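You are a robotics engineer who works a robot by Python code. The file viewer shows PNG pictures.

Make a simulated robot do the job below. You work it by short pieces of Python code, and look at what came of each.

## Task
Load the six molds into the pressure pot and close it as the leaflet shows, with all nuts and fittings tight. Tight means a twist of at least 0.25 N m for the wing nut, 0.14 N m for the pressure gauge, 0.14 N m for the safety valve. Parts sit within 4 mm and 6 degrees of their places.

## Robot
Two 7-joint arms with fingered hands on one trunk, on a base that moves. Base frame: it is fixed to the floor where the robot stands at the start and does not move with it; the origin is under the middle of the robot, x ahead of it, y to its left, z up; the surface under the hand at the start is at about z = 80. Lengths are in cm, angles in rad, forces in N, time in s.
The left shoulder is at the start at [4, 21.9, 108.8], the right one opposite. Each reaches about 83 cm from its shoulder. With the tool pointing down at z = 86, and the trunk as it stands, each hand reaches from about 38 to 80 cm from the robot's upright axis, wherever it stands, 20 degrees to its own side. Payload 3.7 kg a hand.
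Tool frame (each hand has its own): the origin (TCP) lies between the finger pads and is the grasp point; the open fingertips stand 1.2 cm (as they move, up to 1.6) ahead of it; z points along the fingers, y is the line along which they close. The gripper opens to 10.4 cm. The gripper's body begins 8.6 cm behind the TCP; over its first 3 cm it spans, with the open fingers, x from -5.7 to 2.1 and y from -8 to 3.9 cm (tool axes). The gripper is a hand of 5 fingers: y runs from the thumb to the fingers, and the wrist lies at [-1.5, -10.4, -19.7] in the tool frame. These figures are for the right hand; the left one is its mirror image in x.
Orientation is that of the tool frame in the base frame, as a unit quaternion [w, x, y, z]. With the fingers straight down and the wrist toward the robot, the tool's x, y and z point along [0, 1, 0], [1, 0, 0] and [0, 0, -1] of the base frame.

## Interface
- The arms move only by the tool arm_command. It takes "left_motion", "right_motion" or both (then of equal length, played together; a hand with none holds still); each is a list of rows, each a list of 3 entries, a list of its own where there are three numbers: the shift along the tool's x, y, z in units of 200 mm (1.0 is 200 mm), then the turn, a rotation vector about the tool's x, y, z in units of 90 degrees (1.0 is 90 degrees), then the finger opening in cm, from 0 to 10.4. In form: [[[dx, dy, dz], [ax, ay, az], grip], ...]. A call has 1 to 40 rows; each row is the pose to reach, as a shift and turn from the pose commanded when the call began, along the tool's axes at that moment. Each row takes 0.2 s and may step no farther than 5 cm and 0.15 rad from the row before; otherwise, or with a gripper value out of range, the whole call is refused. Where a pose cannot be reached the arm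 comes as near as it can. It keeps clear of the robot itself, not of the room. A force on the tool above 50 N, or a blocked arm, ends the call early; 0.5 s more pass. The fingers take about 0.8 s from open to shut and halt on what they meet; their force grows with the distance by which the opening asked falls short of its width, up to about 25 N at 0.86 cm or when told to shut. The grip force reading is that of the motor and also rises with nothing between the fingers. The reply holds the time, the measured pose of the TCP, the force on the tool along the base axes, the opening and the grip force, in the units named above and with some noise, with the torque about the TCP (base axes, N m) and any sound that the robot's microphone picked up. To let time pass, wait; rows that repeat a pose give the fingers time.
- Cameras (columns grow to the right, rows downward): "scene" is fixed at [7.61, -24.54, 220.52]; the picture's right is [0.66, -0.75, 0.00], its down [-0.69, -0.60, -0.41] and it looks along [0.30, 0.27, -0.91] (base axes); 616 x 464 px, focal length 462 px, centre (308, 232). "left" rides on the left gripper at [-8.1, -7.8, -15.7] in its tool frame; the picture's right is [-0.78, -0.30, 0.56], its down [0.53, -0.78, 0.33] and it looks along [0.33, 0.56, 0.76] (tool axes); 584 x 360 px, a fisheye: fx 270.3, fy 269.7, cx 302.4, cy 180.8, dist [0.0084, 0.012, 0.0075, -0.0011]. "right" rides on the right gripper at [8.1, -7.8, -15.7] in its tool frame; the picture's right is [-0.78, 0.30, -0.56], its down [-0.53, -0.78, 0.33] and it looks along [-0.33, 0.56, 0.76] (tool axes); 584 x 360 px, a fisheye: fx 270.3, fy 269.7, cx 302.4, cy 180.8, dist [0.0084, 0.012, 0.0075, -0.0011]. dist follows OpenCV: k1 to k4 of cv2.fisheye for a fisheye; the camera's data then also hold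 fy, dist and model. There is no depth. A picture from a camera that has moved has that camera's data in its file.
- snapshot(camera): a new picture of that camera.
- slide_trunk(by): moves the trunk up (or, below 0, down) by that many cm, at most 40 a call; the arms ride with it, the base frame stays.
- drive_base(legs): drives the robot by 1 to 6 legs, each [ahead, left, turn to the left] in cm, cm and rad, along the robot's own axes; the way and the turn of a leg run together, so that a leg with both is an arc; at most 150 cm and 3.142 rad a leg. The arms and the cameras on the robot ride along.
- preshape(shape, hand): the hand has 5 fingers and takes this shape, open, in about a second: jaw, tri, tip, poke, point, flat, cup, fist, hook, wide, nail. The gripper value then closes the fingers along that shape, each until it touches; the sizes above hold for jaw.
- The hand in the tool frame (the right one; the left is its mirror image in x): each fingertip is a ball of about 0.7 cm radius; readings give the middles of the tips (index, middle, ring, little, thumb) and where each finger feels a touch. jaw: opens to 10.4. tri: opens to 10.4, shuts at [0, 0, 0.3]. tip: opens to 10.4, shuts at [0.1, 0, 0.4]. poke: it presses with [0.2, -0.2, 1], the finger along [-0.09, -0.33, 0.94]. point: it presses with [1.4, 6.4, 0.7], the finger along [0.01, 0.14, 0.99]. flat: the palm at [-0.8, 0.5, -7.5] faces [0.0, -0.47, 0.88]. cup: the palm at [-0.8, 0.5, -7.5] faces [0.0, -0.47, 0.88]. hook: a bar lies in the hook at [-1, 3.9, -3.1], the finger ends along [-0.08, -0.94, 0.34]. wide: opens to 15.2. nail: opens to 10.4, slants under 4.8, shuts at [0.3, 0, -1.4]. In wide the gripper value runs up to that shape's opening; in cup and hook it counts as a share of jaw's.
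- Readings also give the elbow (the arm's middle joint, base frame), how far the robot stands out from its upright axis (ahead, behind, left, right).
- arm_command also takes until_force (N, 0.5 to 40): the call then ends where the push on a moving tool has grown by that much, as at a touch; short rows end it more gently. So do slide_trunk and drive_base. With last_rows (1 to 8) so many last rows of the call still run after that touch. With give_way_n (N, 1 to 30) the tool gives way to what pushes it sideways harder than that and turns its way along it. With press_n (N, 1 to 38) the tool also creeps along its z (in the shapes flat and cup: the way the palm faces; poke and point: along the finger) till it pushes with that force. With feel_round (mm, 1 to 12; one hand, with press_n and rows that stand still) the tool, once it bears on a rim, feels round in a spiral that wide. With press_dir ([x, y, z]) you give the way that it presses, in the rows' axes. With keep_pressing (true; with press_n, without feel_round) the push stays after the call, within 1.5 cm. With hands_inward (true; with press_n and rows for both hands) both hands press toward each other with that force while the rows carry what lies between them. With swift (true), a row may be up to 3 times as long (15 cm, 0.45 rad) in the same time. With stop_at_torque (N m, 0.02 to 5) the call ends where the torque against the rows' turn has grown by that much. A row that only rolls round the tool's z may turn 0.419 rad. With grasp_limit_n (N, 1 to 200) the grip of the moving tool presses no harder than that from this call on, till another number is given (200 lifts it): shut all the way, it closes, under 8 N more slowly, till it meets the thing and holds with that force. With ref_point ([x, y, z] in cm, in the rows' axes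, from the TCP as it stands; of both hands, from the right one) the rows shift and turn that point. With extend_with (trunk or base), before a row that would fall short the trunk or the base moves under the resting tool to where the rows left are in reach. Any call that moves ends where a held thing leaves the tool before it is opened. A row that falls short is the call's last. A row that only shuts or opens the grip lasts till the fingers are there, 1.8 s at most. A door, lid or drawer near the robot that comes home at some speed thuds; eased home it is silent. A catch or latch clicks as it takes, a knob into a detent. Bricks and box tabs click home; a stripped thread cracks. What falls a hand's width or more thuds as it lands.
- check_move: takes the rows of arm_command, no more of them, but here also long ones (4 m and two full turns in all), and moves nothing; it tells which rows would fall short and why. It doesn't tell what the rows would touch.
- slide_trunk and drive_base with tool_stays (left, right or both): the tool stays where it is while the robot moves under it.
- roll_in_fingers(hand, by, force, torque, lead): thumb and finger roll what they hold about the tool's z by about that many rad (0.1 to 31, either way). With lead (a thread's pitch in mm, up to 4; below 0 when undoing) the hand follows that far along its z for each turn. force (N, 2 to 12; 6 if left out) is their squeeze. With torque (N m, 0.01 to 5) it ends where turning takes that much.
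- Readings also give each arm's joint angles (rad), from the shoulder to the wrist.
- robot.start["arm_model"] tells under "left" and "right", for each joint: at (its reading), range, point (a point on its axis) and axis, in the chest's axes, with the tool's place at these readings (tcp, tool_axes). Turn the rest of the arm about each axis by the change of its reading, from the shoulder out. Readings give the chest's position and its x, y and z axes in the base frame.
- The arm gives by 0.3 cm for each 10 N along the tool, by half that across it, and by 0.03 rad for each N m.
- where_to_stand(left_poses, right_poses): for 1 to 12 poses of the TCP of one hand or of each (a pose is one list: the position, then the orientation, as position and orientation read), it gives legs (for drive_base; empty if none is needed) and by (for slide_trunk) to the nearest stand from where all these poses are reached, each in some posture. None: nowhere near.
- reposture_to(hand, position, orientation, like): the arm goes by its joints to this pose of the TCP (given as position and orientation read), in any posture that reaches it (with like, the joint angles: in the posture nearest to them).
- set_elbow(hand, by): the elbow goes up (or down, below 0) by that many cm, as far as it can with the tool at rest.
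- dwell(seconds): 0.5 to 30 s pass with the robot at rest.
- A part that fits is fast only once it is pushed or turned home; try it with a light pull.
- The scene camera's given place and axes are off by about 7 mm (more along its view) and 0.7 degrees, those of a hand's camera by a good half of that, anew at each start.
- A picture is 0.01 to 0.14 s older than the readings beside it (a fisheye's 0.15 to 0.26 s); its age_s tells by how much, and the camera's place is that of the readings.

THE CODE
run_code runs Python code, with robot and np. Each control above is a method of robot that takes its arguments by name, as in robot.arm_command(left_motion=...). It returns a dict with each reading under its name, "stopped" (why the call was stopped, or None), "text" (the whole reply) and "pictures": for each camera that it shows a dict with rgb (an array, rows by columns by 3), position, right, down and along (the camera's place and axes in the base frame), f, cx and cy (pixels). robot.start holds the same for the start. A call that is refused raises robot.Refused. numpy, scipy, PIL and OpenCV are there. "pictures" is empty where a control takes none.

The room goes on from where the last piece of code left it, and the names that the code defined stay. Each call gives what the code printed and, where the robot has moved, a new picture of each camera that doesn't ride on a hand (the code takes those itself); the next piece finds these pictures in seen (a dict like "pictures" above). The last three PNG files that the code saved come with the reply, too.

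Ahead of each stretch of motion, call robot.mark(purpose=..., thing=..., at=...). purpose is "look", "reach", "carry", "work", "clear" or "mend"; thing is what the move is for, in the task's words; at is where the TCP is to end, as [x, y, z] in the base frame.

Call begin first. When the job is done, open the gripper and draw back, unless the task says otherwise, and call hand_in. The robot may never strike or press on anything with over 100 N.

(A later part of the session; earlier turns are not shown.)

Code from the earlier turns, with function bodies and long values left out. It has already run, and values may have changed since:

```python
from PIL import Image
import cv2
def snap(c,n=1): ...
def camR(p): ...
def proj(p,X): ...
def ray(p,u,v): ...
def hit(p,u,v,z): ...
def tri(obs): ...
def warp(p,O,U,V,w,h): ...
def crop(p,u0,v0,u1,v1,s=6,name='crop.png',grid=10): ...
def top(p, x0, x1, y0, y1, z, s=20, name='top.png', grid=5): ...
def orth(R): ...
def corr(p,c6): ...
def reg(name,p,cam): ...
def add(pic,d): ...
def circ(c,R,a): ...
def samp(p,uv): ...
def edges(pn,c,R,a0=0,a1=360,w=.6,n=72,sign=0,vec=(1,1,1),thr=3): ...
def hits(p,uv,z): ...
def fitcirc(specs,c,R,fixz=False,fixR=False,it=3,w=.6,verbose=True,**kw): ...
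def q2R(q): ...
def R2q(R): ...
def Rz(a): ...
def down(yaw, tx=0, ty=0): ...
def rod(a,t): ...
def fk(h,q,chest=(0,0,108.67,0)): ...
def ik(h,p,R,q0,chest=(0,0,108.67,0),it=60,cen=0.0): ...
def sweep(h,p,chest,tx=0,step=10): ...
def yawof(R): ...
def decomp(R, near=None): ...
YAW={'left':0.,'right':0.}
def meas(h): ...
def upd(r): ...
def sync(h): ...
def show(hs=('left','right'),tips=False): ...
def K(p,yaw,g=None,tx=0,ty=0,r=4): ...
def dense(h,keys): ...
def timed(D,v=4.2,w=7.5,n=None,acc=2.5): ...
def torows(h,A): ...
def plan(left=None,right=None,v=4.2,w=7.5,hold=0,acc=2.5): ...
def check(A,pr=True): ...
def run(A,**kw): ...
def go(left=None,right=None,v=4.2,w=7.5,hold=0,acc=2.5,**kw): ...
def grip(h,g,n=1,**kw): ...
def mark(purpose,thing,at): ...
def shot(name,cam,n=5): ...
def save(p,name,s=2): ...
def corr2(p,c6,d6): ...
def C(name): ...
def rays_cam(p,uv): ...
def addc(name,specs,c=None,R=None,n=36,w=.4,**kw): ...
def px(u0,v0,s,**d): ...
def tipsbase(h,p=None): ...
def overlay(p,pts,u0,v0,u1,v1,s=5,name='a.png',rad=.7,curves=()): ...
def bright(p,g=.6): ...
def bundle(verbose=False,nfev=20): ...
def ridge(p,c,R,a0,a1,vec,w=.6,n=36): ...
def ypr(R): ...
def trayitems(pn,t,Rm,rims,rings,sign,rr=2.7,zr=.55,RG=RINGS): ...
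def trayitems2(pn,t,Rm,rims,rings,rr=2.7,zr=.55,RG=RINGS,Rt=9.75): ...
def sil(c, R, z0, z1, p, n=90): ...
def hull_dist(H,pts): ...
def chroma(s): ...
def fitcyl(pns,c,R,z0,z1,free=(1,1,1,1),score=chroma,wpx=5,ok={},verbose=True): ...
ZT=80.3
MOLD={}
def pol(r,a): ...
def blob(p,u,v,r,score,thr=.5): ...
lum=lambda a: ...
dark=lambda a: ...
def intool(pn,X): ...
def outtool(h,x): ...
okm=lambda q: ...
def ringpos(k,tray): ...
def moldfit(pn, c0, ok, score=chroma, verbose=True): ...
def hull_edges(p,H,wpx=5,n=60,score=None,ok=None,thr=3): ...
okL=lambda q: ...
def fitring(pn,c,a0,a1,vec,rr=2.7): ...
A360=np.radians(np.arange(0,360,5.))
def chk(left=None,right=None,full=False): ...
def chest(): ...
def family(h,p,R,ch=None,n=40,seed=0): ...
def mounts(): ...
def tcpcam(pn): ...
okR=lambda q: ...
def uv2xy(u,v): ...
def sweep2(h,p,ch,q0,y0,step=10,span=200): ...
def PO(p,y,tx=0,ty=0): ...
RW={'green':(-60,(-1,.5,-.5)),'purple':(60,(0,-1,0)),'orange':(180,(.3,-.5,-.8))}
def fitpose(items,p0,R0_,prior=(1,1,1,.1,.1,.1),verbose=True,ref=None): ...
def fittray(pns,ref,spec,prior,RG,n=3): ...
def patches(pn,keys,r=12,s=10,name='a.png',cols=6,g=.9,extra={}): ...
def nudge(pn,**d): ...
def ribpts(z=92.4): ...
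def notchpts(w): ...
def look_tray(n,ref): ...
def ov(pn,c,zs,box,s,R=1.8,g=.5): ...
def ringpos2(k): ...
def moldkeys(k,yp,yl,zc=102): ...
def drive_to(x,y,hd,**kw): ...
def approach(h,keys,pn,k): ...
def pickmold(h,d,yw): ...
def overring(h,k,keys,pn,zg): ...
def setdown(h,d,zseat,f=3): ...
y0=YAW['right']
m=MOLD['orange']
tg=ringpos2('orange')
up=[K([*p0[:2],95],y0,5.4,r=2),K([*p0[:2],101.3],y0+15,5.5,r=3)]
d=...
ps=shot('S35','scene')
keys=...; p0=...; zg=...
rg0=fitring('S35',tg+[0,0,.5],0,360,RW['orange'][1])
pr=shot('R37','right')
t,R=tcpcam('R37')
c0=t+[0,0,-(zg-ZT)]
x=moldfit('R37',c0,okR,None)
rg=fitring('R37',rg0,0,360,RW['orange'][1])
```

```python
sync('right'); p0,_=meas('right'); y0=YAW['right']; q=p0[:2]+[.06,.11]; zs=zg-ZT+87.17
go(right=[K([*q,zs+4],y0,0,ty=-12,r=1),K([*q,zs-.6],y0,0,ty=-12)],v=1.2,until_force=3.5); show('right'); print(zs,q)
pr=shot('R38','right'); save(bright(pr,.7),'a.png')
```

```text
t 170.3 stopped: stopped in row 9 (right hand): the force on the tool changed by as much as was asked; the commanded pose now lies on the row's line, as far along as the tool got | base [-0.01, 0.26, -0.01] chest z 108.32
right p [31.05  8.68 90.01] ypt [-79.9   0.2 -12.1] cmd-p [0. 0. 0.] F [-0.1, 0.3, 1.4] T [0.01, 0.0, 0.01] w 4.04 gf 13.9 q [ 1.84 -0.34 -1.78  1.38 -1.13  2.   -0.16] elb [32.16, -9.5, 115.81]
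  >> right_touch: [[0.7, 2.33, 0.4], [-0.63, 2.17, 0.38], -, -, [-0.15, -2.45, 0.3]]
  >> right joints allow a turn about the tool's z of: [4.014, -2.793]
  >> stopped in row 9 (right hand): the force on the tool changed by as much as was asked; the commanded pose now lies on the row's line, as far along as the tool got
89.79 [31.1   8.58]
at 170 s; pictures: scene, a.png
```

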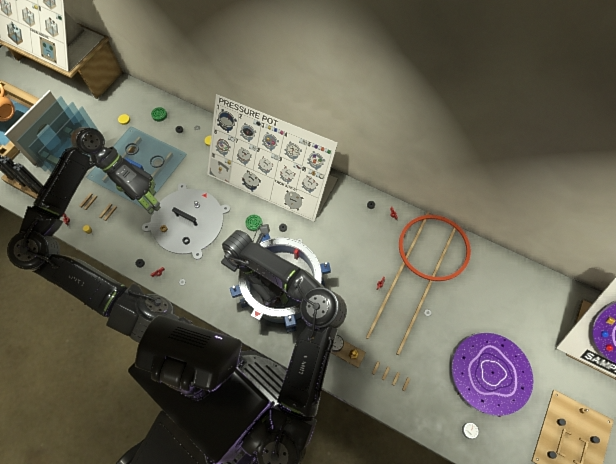

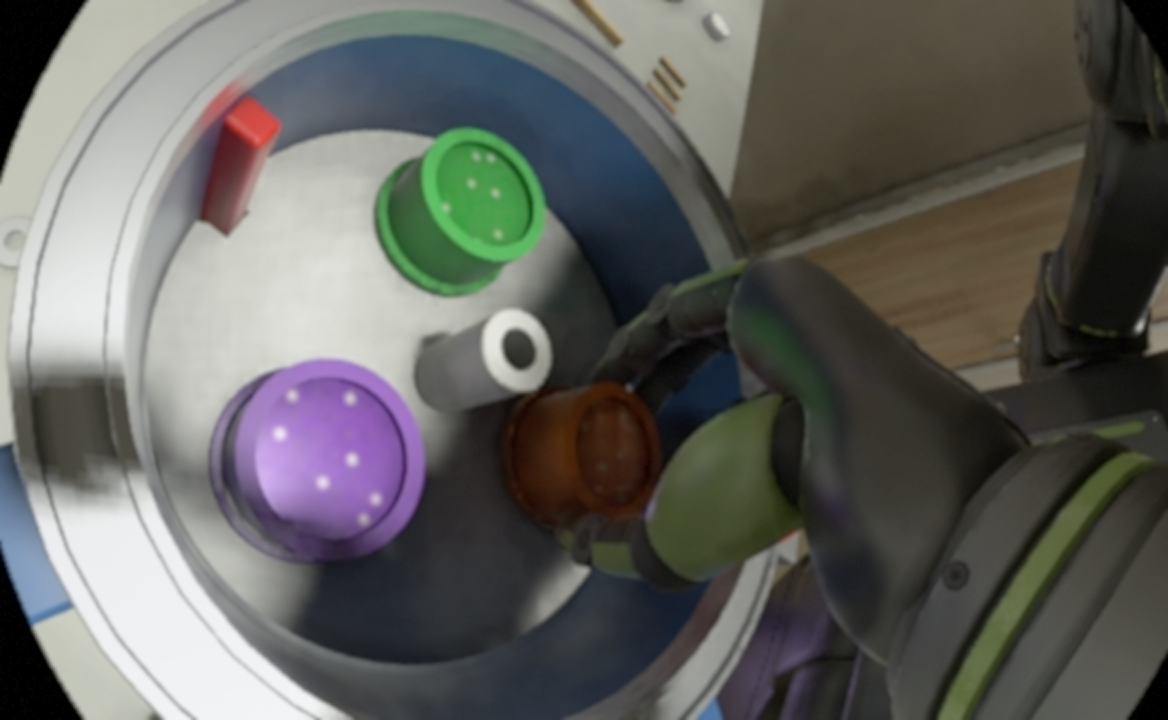

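```python
def unroll(pn,c,z,r0,r1,a0,a1,s=100,n=500):
    p=C(pn); rr,aa=np.meshgrid(np.linspace(r0,r1,int((r1-r0)*s)),np.radians(np.linspace(a0,a1,n)))
    X=np.stack([c[0]+rr*np.cos(aa),c[1]+rr*np.sin(aa),np.full_like(rr,z)],-1); uv=proj(p,X).astype(np.float32)
    a=cv2.remap(p['rgb'],uv[...,0],uv[...,1],cv2.INTER_CUBIC).copy()
    for r in np.arange(np.ceil(r0*2)/2,r1,.5):
        x=int((r-r0)*s); cv2.line(a,(x,0),(x,10),(255,255,0),1); cv2.putText(a,f'{r:g}',(x-10,22),0,.35,(255,0,0),1)
    for an in range(int(np.ceil(a0/30)*30),int(a1),30):
        y=int((an-a0)/(a1-a0)*n); cv2.putText(a,str(an),(0,y+4),0,.35,(255,0,0),1)
    cv2.putText(a,pn+' cam '+str(np.round([np.hypot(*(p['position'][:2]-c[:2])),np.degrees(np.arctan2(*(p['position'][:2]-c[:2])[::-1])),p['position'][2]])),(0,n-5),0,.4,(255,0,0),1)
    return a
POT=np.array([36.57,10.11])
Image.fromarray(np.hstack([unroll(pn,POT,93.9,9.3,12.7,0,360,100,900) for pn in['R25','R21','R37','L5']])).save('a.png')
crop(C('R19'),0,110,170,360,5,'b.png'); crop(C('R38'),0,0,240,200,6,'c.png');
```

```text
at 170 s; pictures: a.png, b.png, c.png
```

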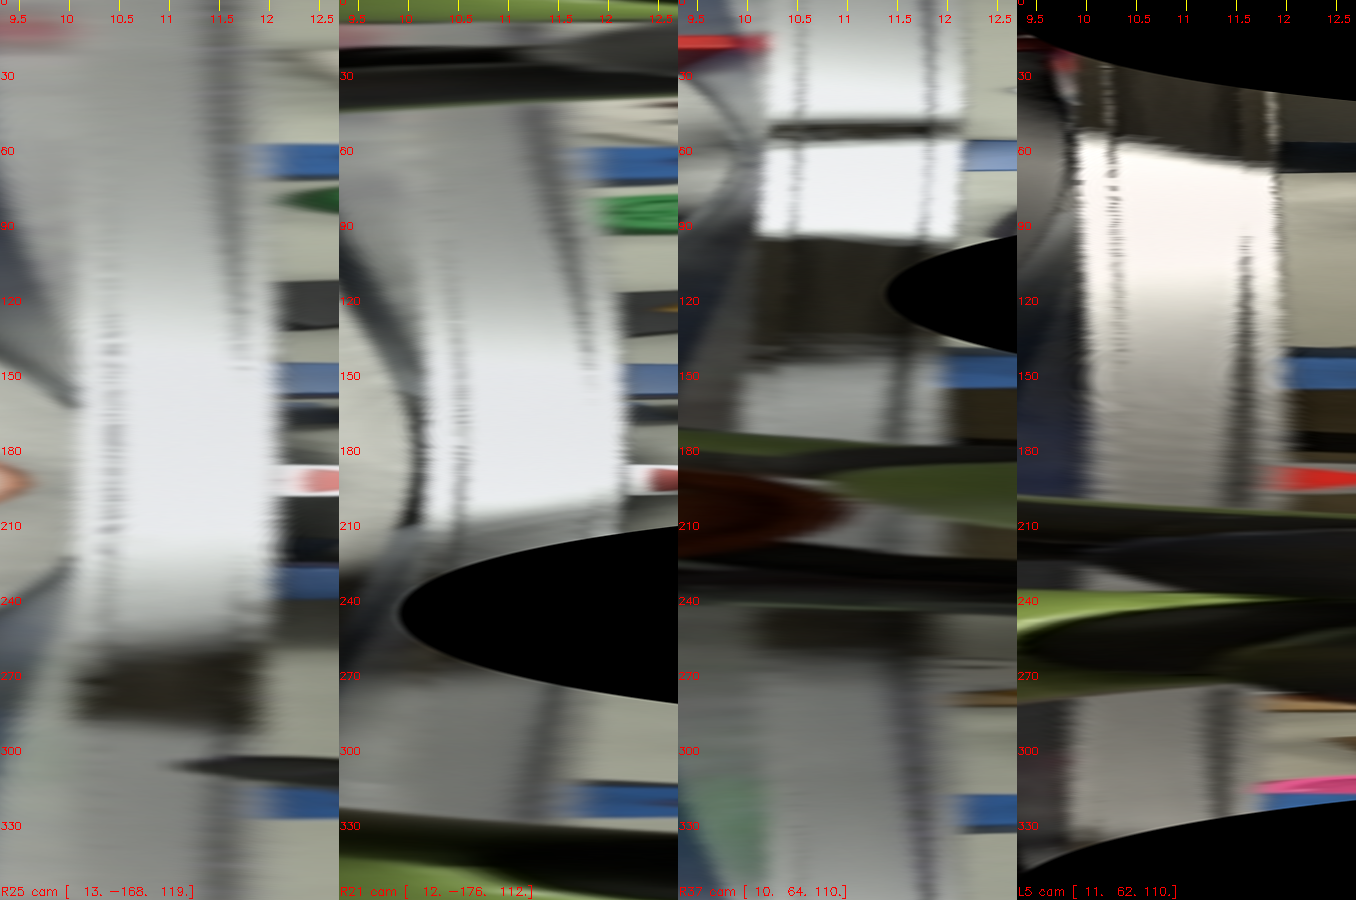

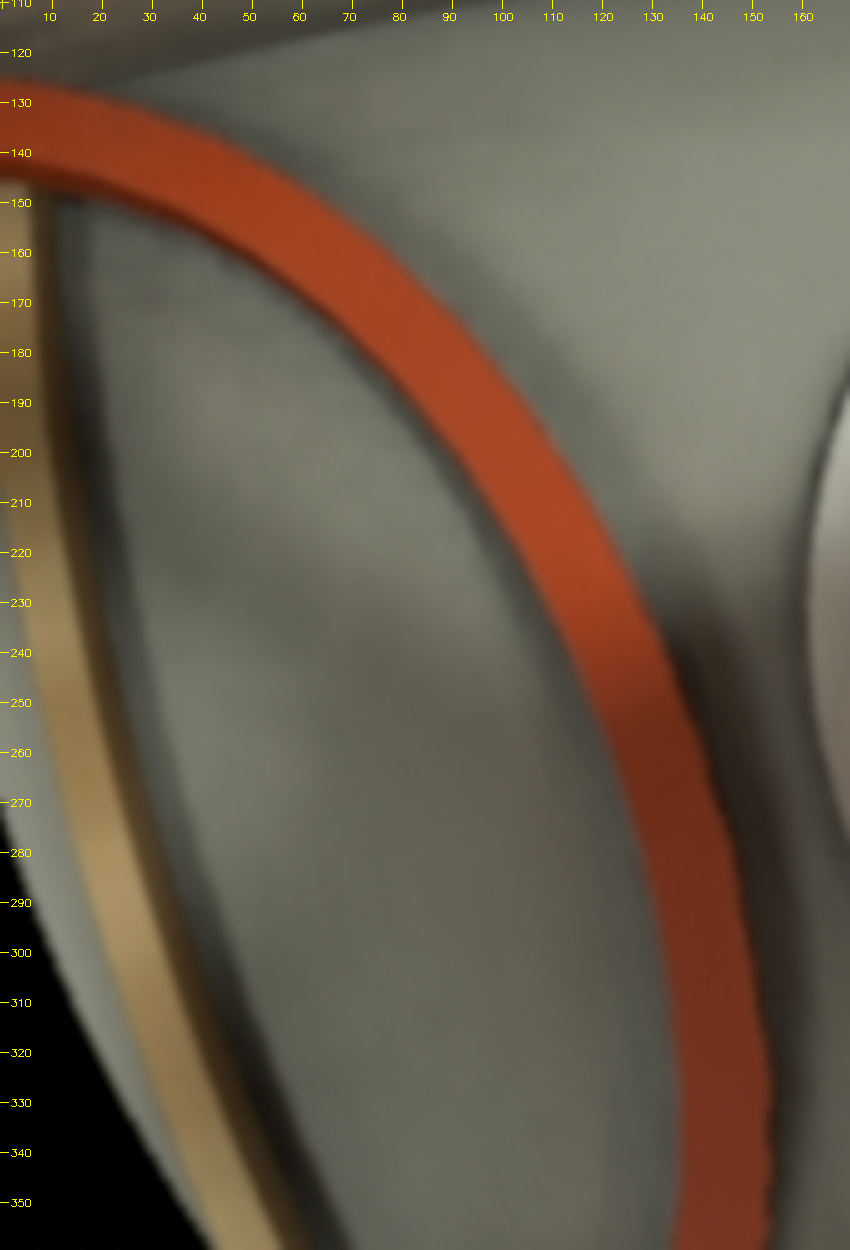

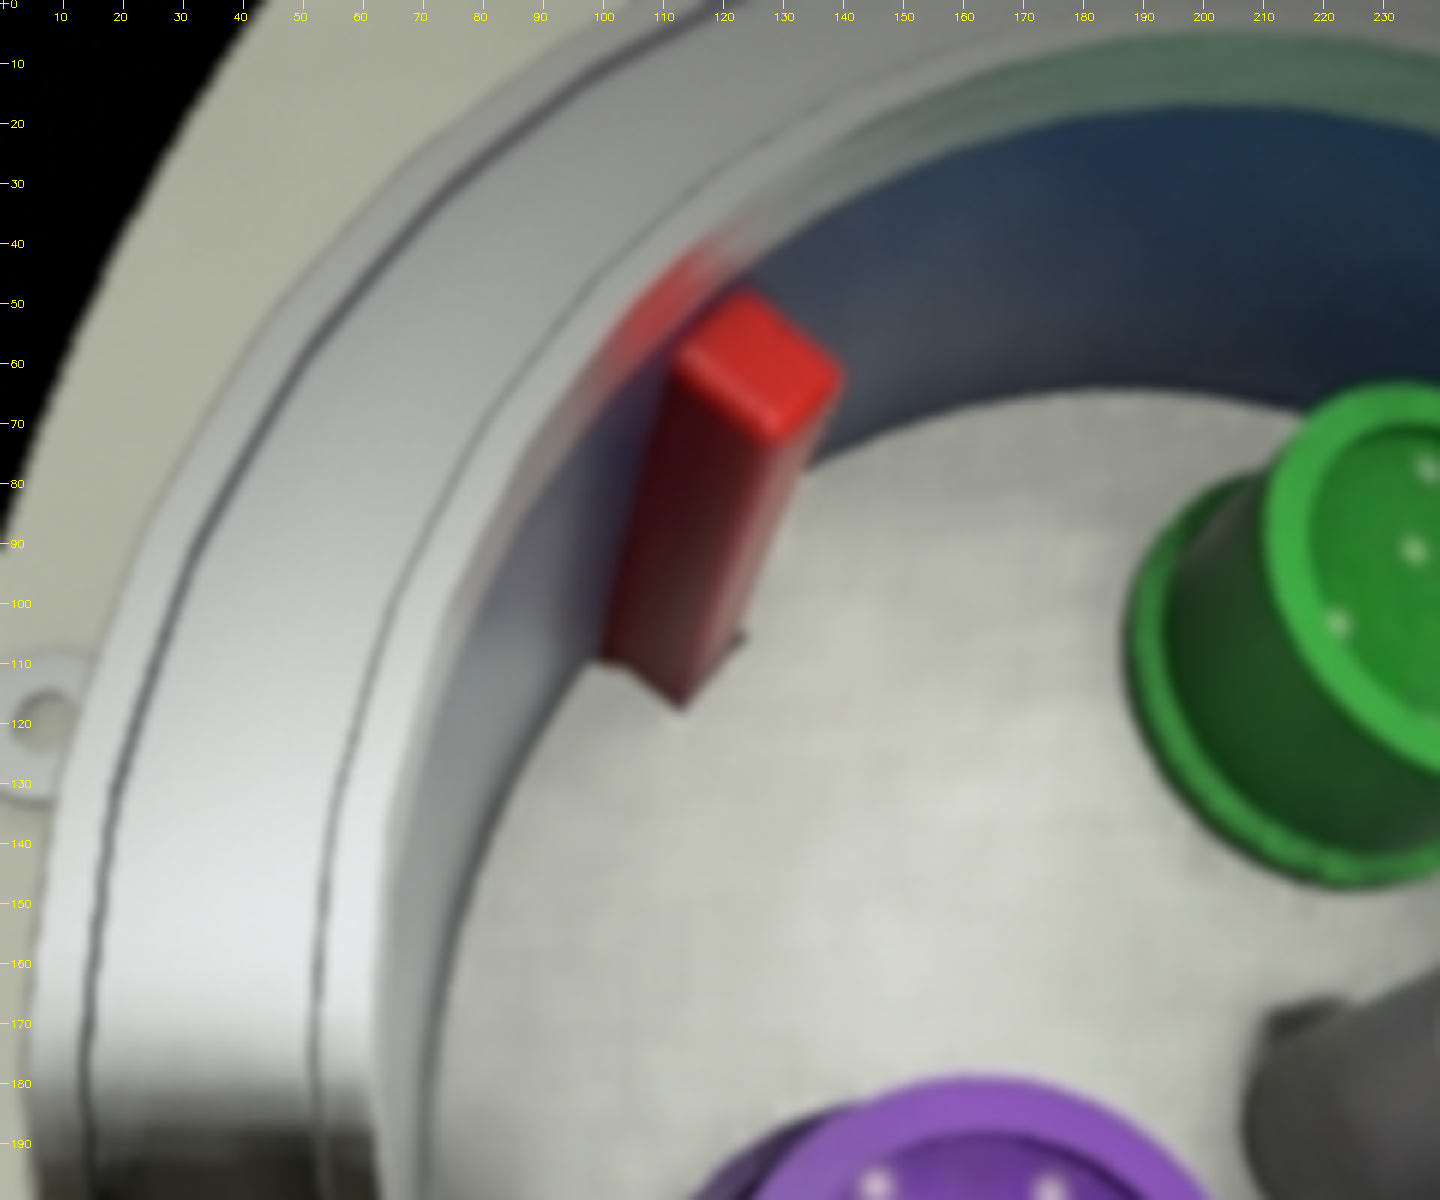

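```python
sync('right'); p0,_=meas('right'); y0=YAW['right']
GC=np.array([79.6,-17.8])
def e2(a): return np.array([np.cos(np.radians(a)),np.sin(np.radians(a))])
up=[K([*p0[:2],97],y0,5.5,ty=-12,r=2),K([p0[0]+3,p0[1]-2,101.5],y0+8,5.5,ty=-10,r=3)]
for ph in(186,200):
  for th in(205,212,255,262,275):
    g=GC+11*e2(ph); q=POT+11*e2(th)
    ks=up+[K([48,-10,102],-30,4,r=10),K([*g,95],ph-180,3.5,r=3),K([*g,81.9],ph-180,3.5,r=0),K([*g,96],ph-180,0),K([50,-12,103],(ph+th)/2-180,0,r=10),K([*q,103],th-180,0,r=3),K([*q,95],th-180,0,r=0),K([*q,101],th-180,0)]
    print(ph,th,chk(right=ks))
```

```text
186 205 ok 39
186 212 ok 38
186 255 ok 37
186 262 right rows 32-37/37 from [ 37.  -2. 103.  77.] to [ 35.  -1. 101.  82.] (row 32: joint 7 at its end (1 is at the shoulder); short by 2.5 cm and 0.105 rad; another post
186 275 right rows 28-39/39 from [ 52. -12. 102.  47.] to [ 38.  -1. 101.  95.] (row 28: joint 7 at its end (1 is at the shoulder); short by 0.6 cm and 0.017 rad; another post
200 205 right rows 18-23/40 from [ 69. -22.  91.  20.] to [ 69. -21.  94.  20.] (row 18: joint 7 at its end (1 is at the shoulder); short by 3.7 cm and 0.035 rad; another post
200 212 right rows 18-23/40 from [ 69. -22.  91.  20.] to [ 69. -22.  93.  20.] (row 18: joint 7 at its end (1 is at the shoulder); short by 2.8 cm and 0.035 rad; another post
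200 255 right rows 18-25/38 from [ 69. -22.  91.  20.] to [ 64. -19.  98.  28.] (row 18: joint 7 at its end (1 is at the shoulder); short by 3.3 cm and 0.035 rad; another post
200 262 right rows 18-38/38 from [ 69. -22.  92.  20.] to [ 35.  -1. 101.  82.] (row 18: joint 7 at its end (1 is at the shoulder); short by 2.1 cm and 0.035 rad; another post
200 275 right rows 18-38/38 from [ 69. -22.  91.  20.] to [ 38.  -1. 101.  95.] (row 18: joint 7 at its end (1 is at the shoulder); short by 3.7 cm and 0.035 rad; another post
at 170 s; pictures: scene
```

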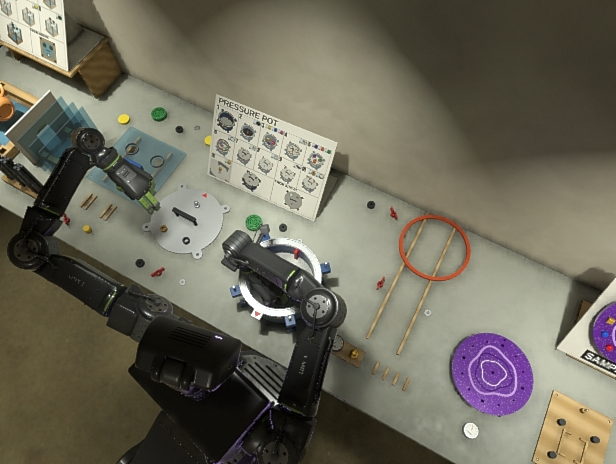

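```python
ph=184; g=GC+11*e2(ph)
mark('clear','orange mold',[*p0[:2],101]); grip('right',5.5)
ks=up+[K([48,-10,102],-30,4,r=10),K([*g,96],ph-180,3.4,r=3),K([*g,88.5],ph-180,3.4)]
mark('reach','gasket',[*g,82]); go(right=ks); show('right')
pr=shot('R39','right'); save(pr,'a.png'); ps=shot('S39','scene'); crop(ps,225,220,335,330,10,'b.png')
go_=fitcirc([('R39',60,150),('R39',-30,60)],[*GC,81.9],11.6,sign=-1,vec=(1,-1,0),fixz=True)
gi_=fitcirc([('R39',120,180),('R18',0,360)],[*GC,81.9],10.35,sign=1,vec=(1,-1,0))
print(tcpcam('R39')[0])
```

```text
t 176.4 stopped: None | base [-0.01, 0.26, -0.01] chest z 108.21
right p [ 68.58 -18.65  88.44] ypt [ 4.1 -0.1 -0.5] cmd-p [0.05 0.08 0.06] F [0.3, -0.7, 0.1] T [-0.01, -0.01, 0.02] w 3.26 gf 0.0 q [ 1.74  0.46 -1.93  1.08 -1.69  0.85 -2.48] elb [32.58, -34.52, 112.6]
  >> right joints allow a turn about the tool's z of: [1.222, -0.175]
circle [ 79.63 -18.24  81.9 ] 11.92 n 146 med px 0.18
circle [ 79.55 -17.86  81.89] 10.3 n 146 med px 0.23
[ 68.5  -18.55  88.31]
at 176 s; pictures: scene, a.png, b.png
```

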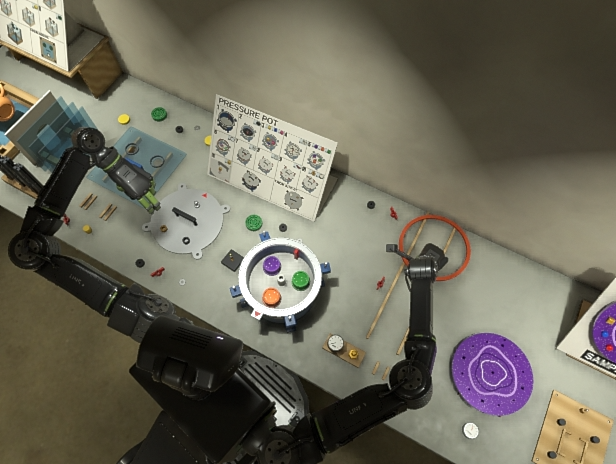

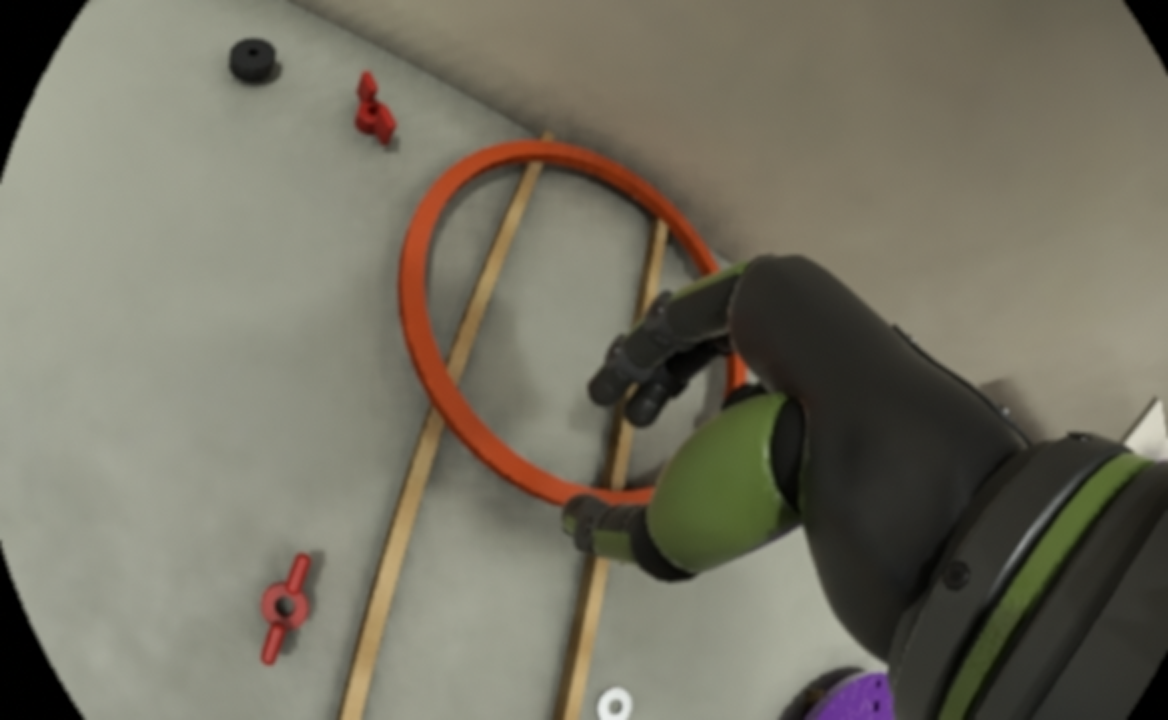

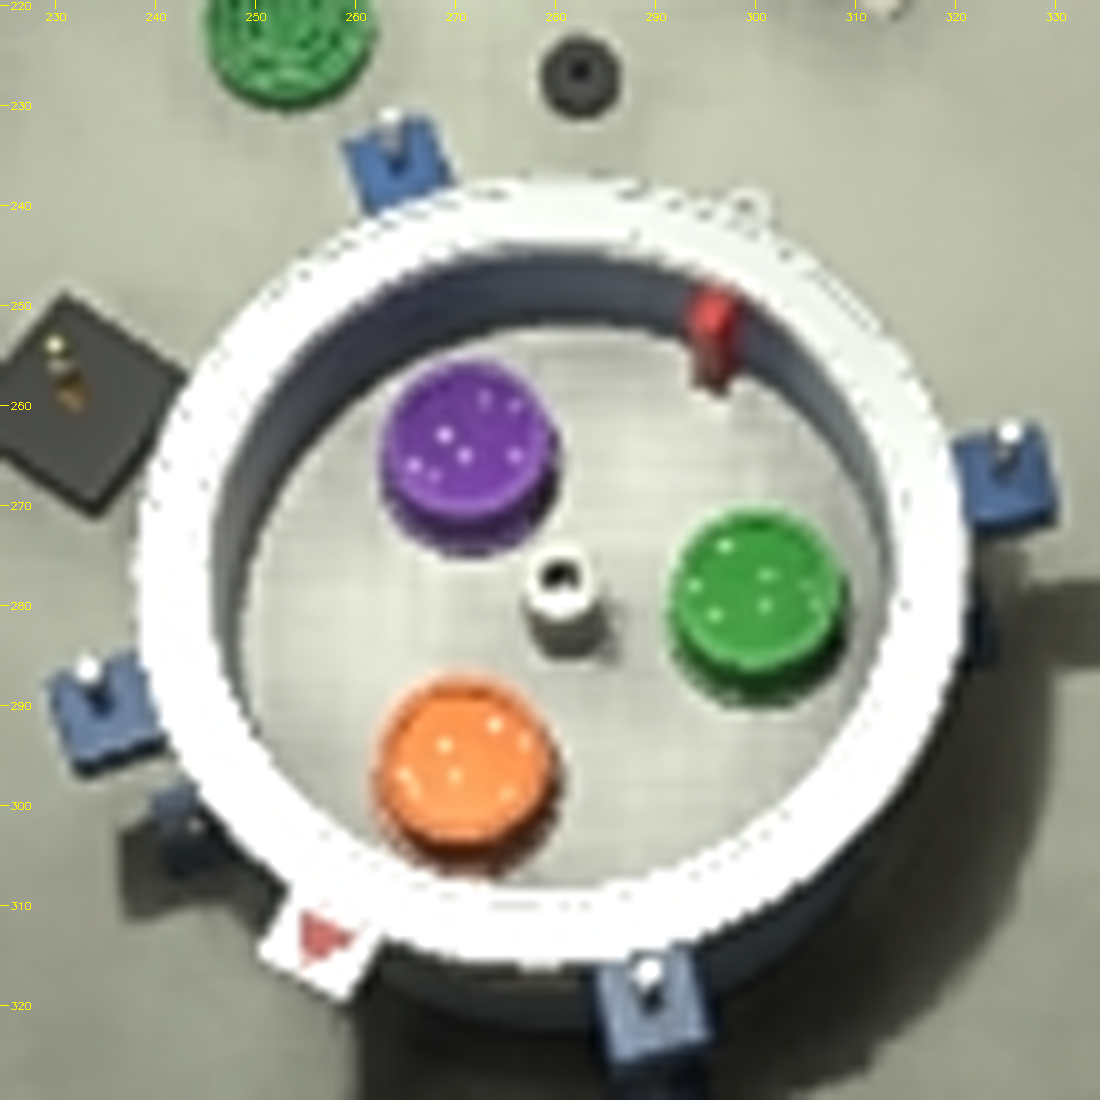

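```python
import inspect
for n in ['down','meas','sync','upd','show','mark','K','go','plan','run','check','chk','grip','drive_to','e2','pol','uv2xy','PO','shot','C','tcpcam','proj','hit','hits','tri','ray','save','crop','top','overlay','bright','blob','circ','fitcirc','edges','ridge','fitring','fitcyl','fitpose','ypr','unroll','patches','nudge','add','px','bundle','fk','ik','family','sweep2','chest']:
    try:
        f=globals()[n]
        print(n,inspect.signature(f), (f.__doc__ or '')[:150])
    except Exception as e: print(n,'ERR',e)
show('right',True); show('left',True)
p=shot('R40','right'); print(tcpcam('R40'))
crop(p,0,0,584,360,2,'a.png')
```

```text
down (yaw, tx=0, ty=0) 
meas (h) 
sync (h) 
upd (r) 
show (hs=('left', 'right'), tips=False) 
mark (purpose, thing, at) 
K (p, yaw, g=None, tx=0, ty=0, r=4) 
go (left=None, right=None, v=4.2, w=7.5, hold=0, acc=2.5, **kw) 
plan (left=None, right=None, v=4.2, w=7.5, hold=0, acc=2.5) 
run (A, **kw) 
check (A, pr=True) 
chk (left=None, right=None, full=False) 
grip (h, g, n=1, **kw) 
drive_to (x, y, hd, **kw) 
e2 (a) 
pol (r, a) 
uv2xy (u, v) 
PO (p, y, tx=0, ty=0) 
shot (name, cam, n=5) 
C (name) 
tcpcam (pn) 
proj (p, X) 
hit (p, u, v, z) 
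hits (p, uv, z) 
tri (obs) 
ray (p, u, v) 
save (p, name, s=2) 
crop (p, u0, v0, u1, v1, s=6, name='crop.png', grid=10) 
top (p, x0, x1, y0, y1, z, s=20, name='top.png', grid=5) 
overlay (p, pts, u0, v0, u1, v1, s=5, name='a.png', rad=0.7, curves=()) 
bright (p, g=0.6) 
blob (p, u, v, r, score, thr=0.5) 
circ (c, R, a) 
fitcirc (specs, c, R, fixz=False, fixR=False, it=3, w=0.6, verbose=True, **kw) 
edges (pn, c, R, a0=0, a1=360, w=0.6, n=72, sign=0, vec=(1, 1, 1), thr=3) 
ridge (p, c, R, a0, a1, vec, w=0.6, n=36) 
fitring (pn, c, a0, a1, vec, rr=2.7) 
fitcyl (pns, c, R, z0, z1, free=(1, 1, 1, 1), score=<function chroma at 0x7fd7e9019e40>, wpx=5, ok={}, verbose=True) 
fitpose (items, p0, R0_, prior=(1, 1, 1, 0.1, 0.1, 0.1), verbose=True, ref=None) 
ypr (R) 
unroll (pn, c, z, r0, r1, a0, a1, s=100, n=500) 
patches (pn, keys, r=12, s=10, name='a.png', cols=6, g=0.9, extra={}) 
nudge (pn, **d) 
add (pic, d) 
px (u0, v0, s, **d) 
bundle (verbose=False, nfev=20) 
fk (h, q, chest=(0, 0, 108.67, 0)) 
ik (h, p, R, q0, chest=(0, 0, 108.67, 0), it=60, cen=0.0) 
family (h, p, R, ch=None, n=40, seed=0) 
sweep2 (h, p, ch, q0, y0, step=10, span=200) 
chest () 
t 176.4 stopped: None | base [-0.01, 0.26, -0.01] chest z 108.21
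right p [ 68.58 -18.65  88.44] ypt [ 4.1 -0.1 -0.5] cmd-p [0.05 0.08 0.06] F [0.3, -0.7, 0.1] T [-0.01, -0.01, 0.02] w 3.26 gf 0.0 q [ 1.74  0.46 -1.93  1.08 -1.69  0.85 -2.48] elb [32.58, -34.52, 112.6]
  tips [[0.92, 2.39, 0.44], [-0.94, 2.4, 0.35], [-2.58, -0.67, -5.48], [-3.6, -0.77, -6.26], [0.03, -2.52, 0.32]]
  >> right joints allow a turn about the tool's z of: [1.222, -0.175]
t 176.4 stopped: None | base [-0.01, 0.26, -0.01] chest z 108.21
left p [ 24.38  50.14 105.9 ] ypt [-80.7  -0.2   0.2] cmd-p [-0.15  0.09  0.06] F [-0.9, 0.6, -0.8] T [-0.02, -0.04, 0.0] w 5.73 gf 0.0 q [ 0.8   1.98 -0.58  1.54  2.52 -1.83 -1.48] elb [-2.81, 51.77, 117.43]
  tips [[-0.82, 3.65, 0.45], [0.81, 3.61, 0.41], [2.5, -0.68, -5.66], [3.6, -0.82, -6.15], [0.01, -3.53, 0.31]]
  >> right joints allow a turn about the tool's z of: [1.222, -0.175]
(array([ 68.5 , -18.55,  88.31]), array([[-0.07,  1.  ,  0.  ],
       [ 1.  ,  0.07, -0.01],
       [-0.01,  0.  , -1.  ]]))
at 176 s; pictures: a.png
```

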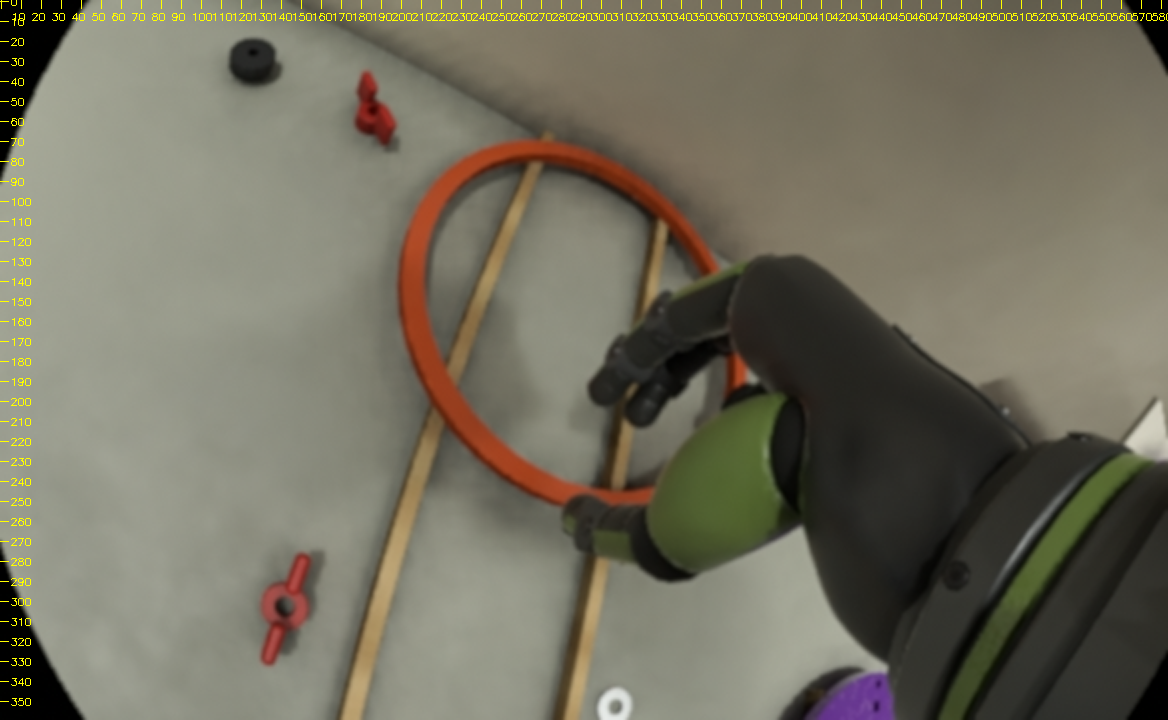

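```python
top(p,55,95,-35,5,81.9,25,'a.png')
s=shot('S40','scene'); save(s,'b.png',2)
```

```text
at 176 s; pictures: a.png, b.png
```

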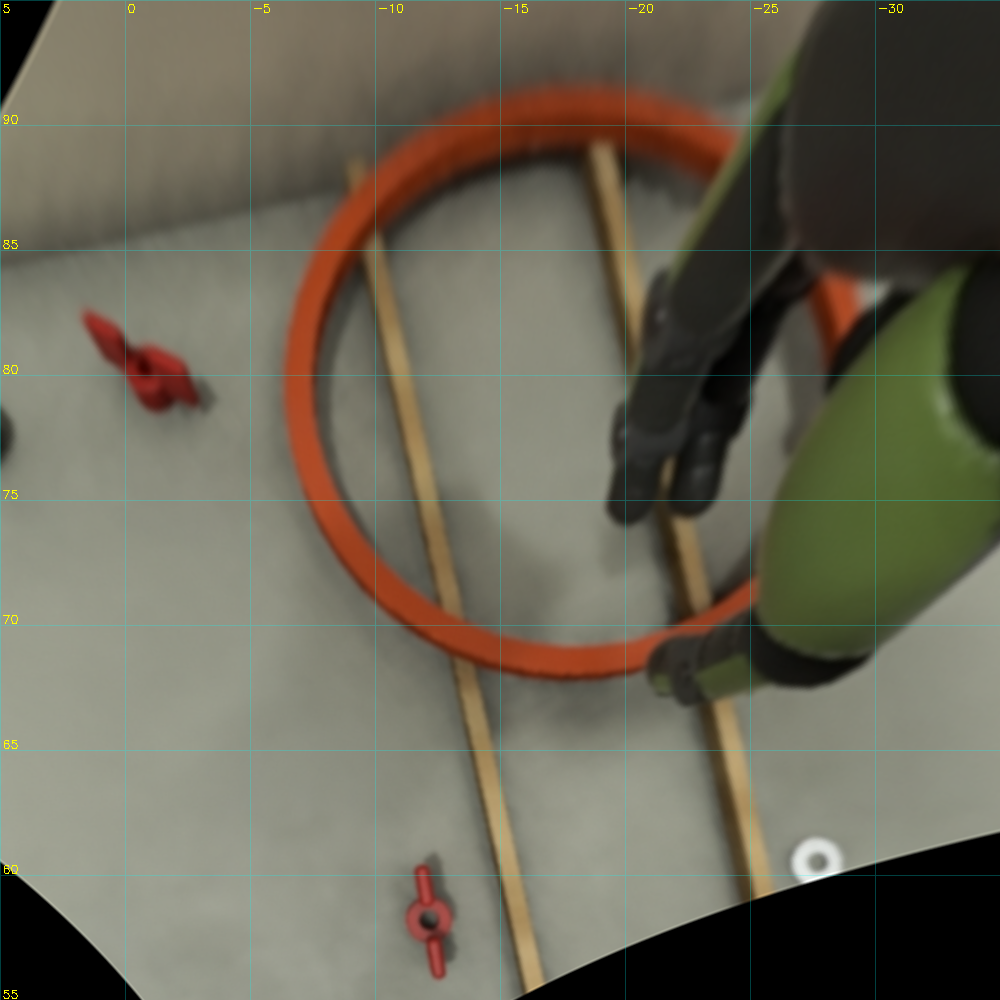

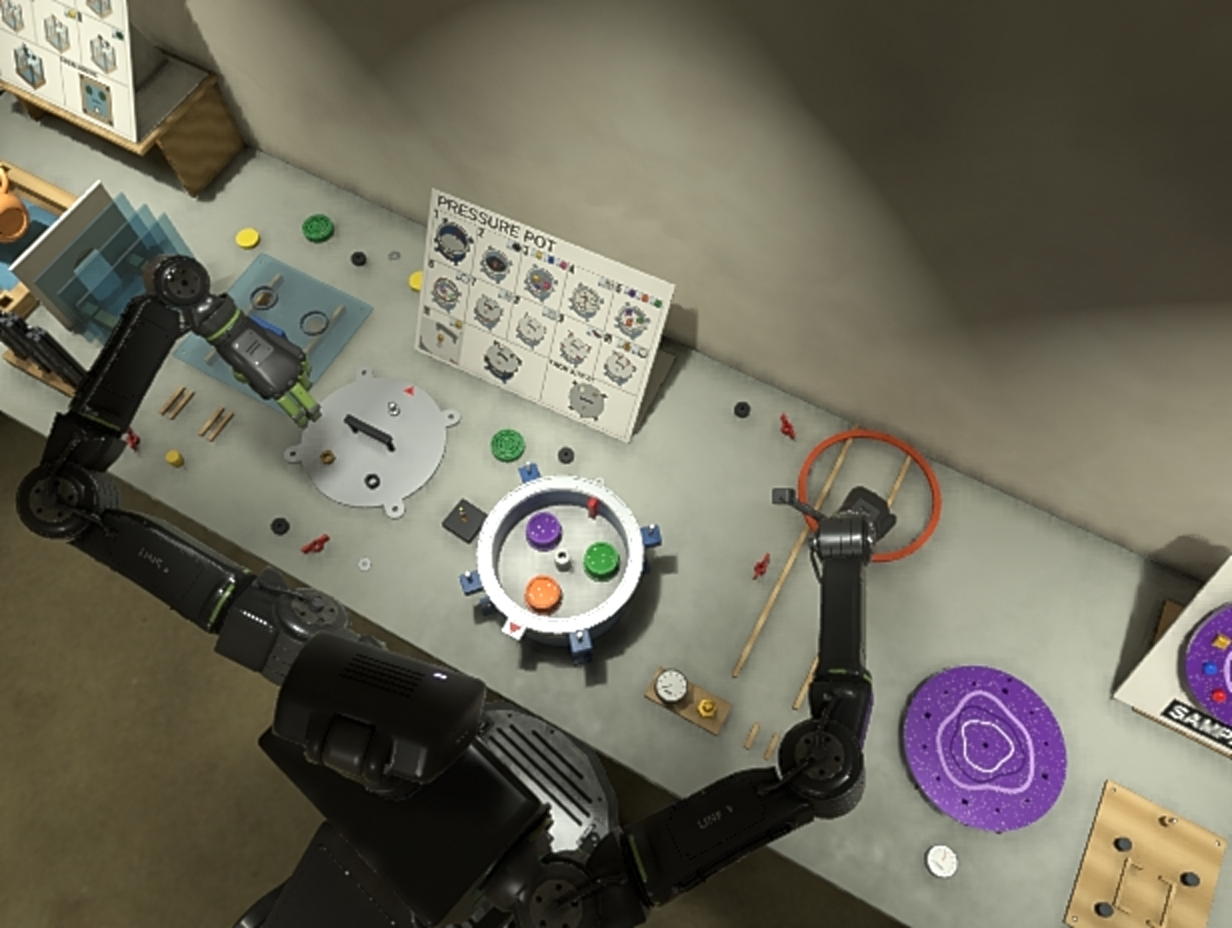

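```python
mark('reach','gasket',[68.6,-18.6,81.95])
r=go(right=[K([68.65,-18.6,82.05],4,3.3)],v=2.5,until_force=5)
show('right',True)
p=shot('R41','right'); print(tcpcam('R41')[0])
crop(p,150,60,450,330,4,'a.png')
```

```text
t 179.6 stopped: None | base [-0.01, 0.26, -0.01] chest z 108.27
right p [ 68.78 -18.61  82.12] ypt [ 4.1 -0.1 -0.5] cmd-p [-0.13  0.01 -0.07] F [-0.5, -0.3, 0.3] T [-0.03, 0.01, -0.03] w 3.24 gf 0.1 q [ 1.65  0.44 -1.98  1.04 -1.74  0.74 -2.43] elb [33.22, -33.95, 109.94]
  tips [[0.92, 2.39, 0.44], [-0.98, 2.32, 0.45], [-2.58, -0.67, -5.48], [-3.6, -0.77, -6.26], [0.03, -2.52, 0.32]]
  >> right joints allow a turn about the tool's z of: [1.222, -0.175]
[ 68.63 -18.5   81.93]
at 180 s; pictures: scene, a.png
```

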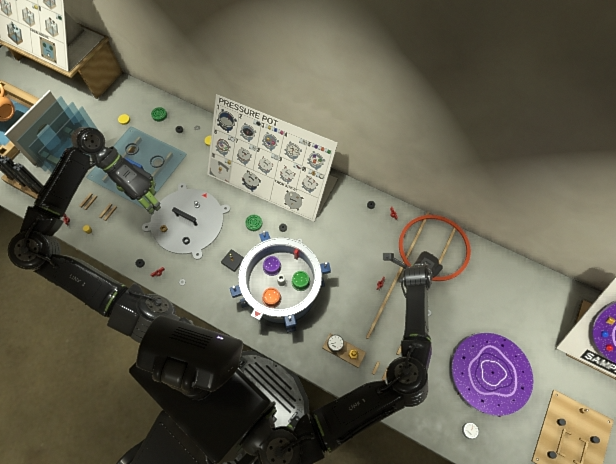

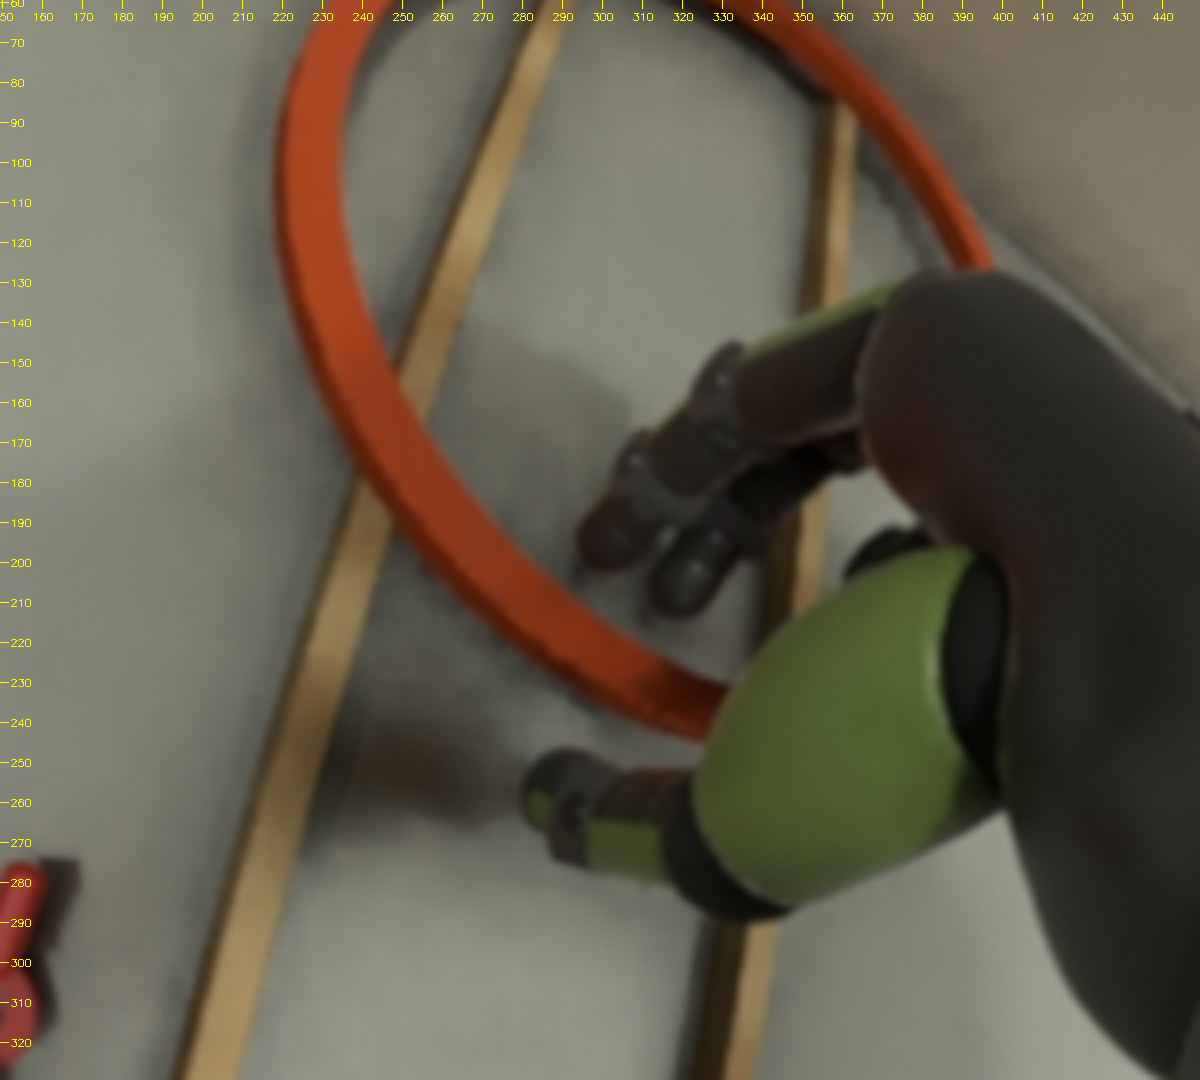

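```python
c=np.array([79.58,-17.83,81.9])
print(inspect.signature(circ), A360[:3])
cur=[circ(c,10.4,A360),circ(c,11.6,A360),circ(c-[0,0,0.6],11.6,A360)]
P,Rm=tcpcam('R41')
tips={n:P+Rm@np.array(t) for n,t in dict(i=[0.92,2.39,0.44],m=[-0.98,2.32,0.45],t=[0.03,-2.52,0.32]).items()}
print(tips)
overlay(p,tips,200,120,360,290,7,'a.png',curves=cur)
```

```text
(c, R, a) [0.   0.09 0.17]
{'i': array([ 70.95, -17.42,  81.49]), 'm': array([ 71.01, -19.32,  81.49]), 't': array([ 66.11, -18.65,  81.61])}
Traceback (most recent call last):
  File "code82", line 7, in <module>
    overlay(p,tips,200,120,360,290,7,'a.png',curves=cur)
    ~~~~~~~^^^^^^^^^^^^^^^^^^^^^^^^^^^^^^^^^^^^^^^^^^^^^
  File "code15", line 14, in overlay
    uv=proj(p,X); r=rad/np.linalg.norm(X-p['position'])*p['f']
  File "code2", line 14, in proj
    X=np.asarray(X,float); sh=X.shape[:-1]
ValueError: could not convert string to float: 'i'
at 180 s; pictures: none, as the robot has not moved
```

```python
overlay(p,list(tips.values()),200,120,360,290,7,'a.png',curves=cur)
```

```text
at 180 s; pictures: a.png
```

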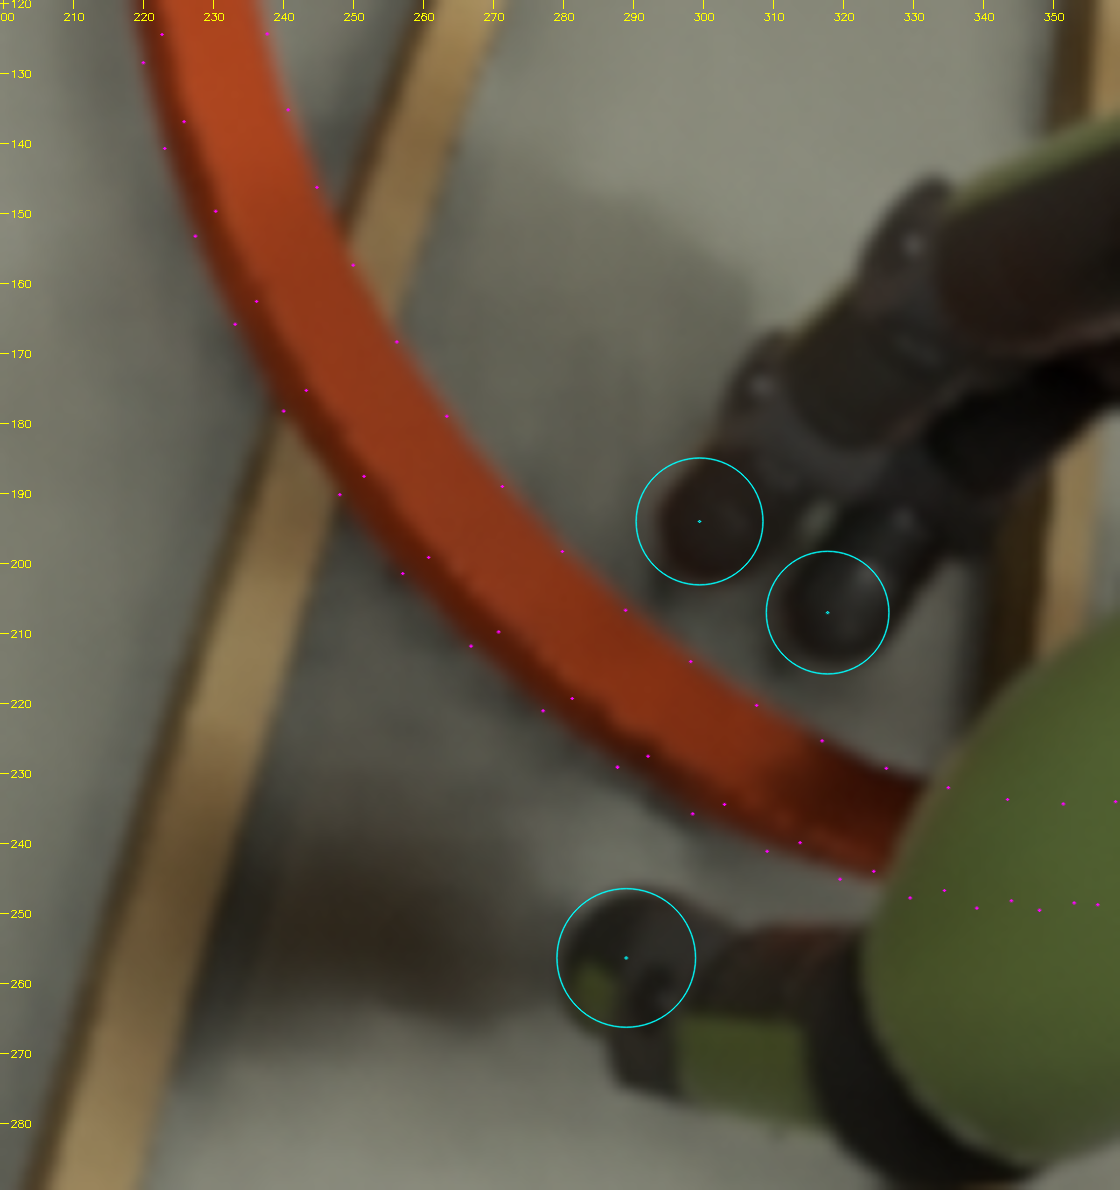

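```python
mark('reach','gasket',[68.65,-18.6,82.05])
grip('right',0,n=1,grasp_limit_n=200)
show('right',True)
p=shot('R42','right')
mark('carry','gasket',[68.0,-18.6,88])
r=go(right=[K([68.2,-18.6,87.5],4,0)],v=1.6)
show('right',True)
p=shot('R43','right'); print(tcpcam('R43')[0])
crop(p,100,0,500,330,3,'a.png')
```

```text
t 181.5 stopped: None | base [-0.01, 0.26, -0.01] chest z 108.27
right p [ 68.76 -18.63  82.14] ypt [ 4.1 -0.1 -0.5] cmd-p [-0.11  0.03 -0.09] F [-0.3, -0.4, 0.2] T [0.03, -0.09, -0.03] w 0.53 gf 25.2 q [ 1.65  0.44 -1.99  1.05 -1.74  0.74 -2.42] elb [33.22, -33.95, 109.94]
  tips [[0.87, 0.92, 0.32], [-0.69, 0.94, 0.32], [-2.54, -0.69, -6.13], [-3.63, -0.82, -6.76], [0.05, -1.04, 0.24]]
  >> left_mean force: [0.12, 0.1, 0.02]
  >> right_mean force: [0.13, -0.03, -0.11]
  >> right_touch: [[0.92, 0.53, 0.29], [-0.73, 0.55, 0.28], -, -, [0.04, -0.54, 0.35]]
  >> right joints allow a turn about the tool's z of: [1.222, -0.175]
t 183.0 stopped: None | base [-0.01, 0.26, -0.01] chest z 108.27
right p [ 68.17 -18.48  87.48] ypt [ 4.1 -0.1 -0.4] cmd-p [ 0.03 -0.12  0.02] F [-0.2, 0.6, -0.7] T [-0.03, 0.09, 0.01] w 0.56 gf 25.1 q [ 1.74  0.47 -1.96  1.11 -1.7   0.83 -2.45] elb [32.42, -34.96, 112.59]
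  tips [[0.74, 1.09, 0.41], [-0.87, 0.92, 0.38], [-2.51, -0.54, -6.51], [-3.68, -0.53, -7.11], [0.09, -0.9, 0.11]]
  >> right_touch: [[0.77, 0.71, 0.27], [-0.92, 0.45, 0.27], -, -, [0.09, -0.37, 0.31]]
  >> right joints allow a turn about the tool's z of: [1.222, -0.175]
[ 68.07 -18.51  87.39]
at 183 s; pictures: scene, a.png
```

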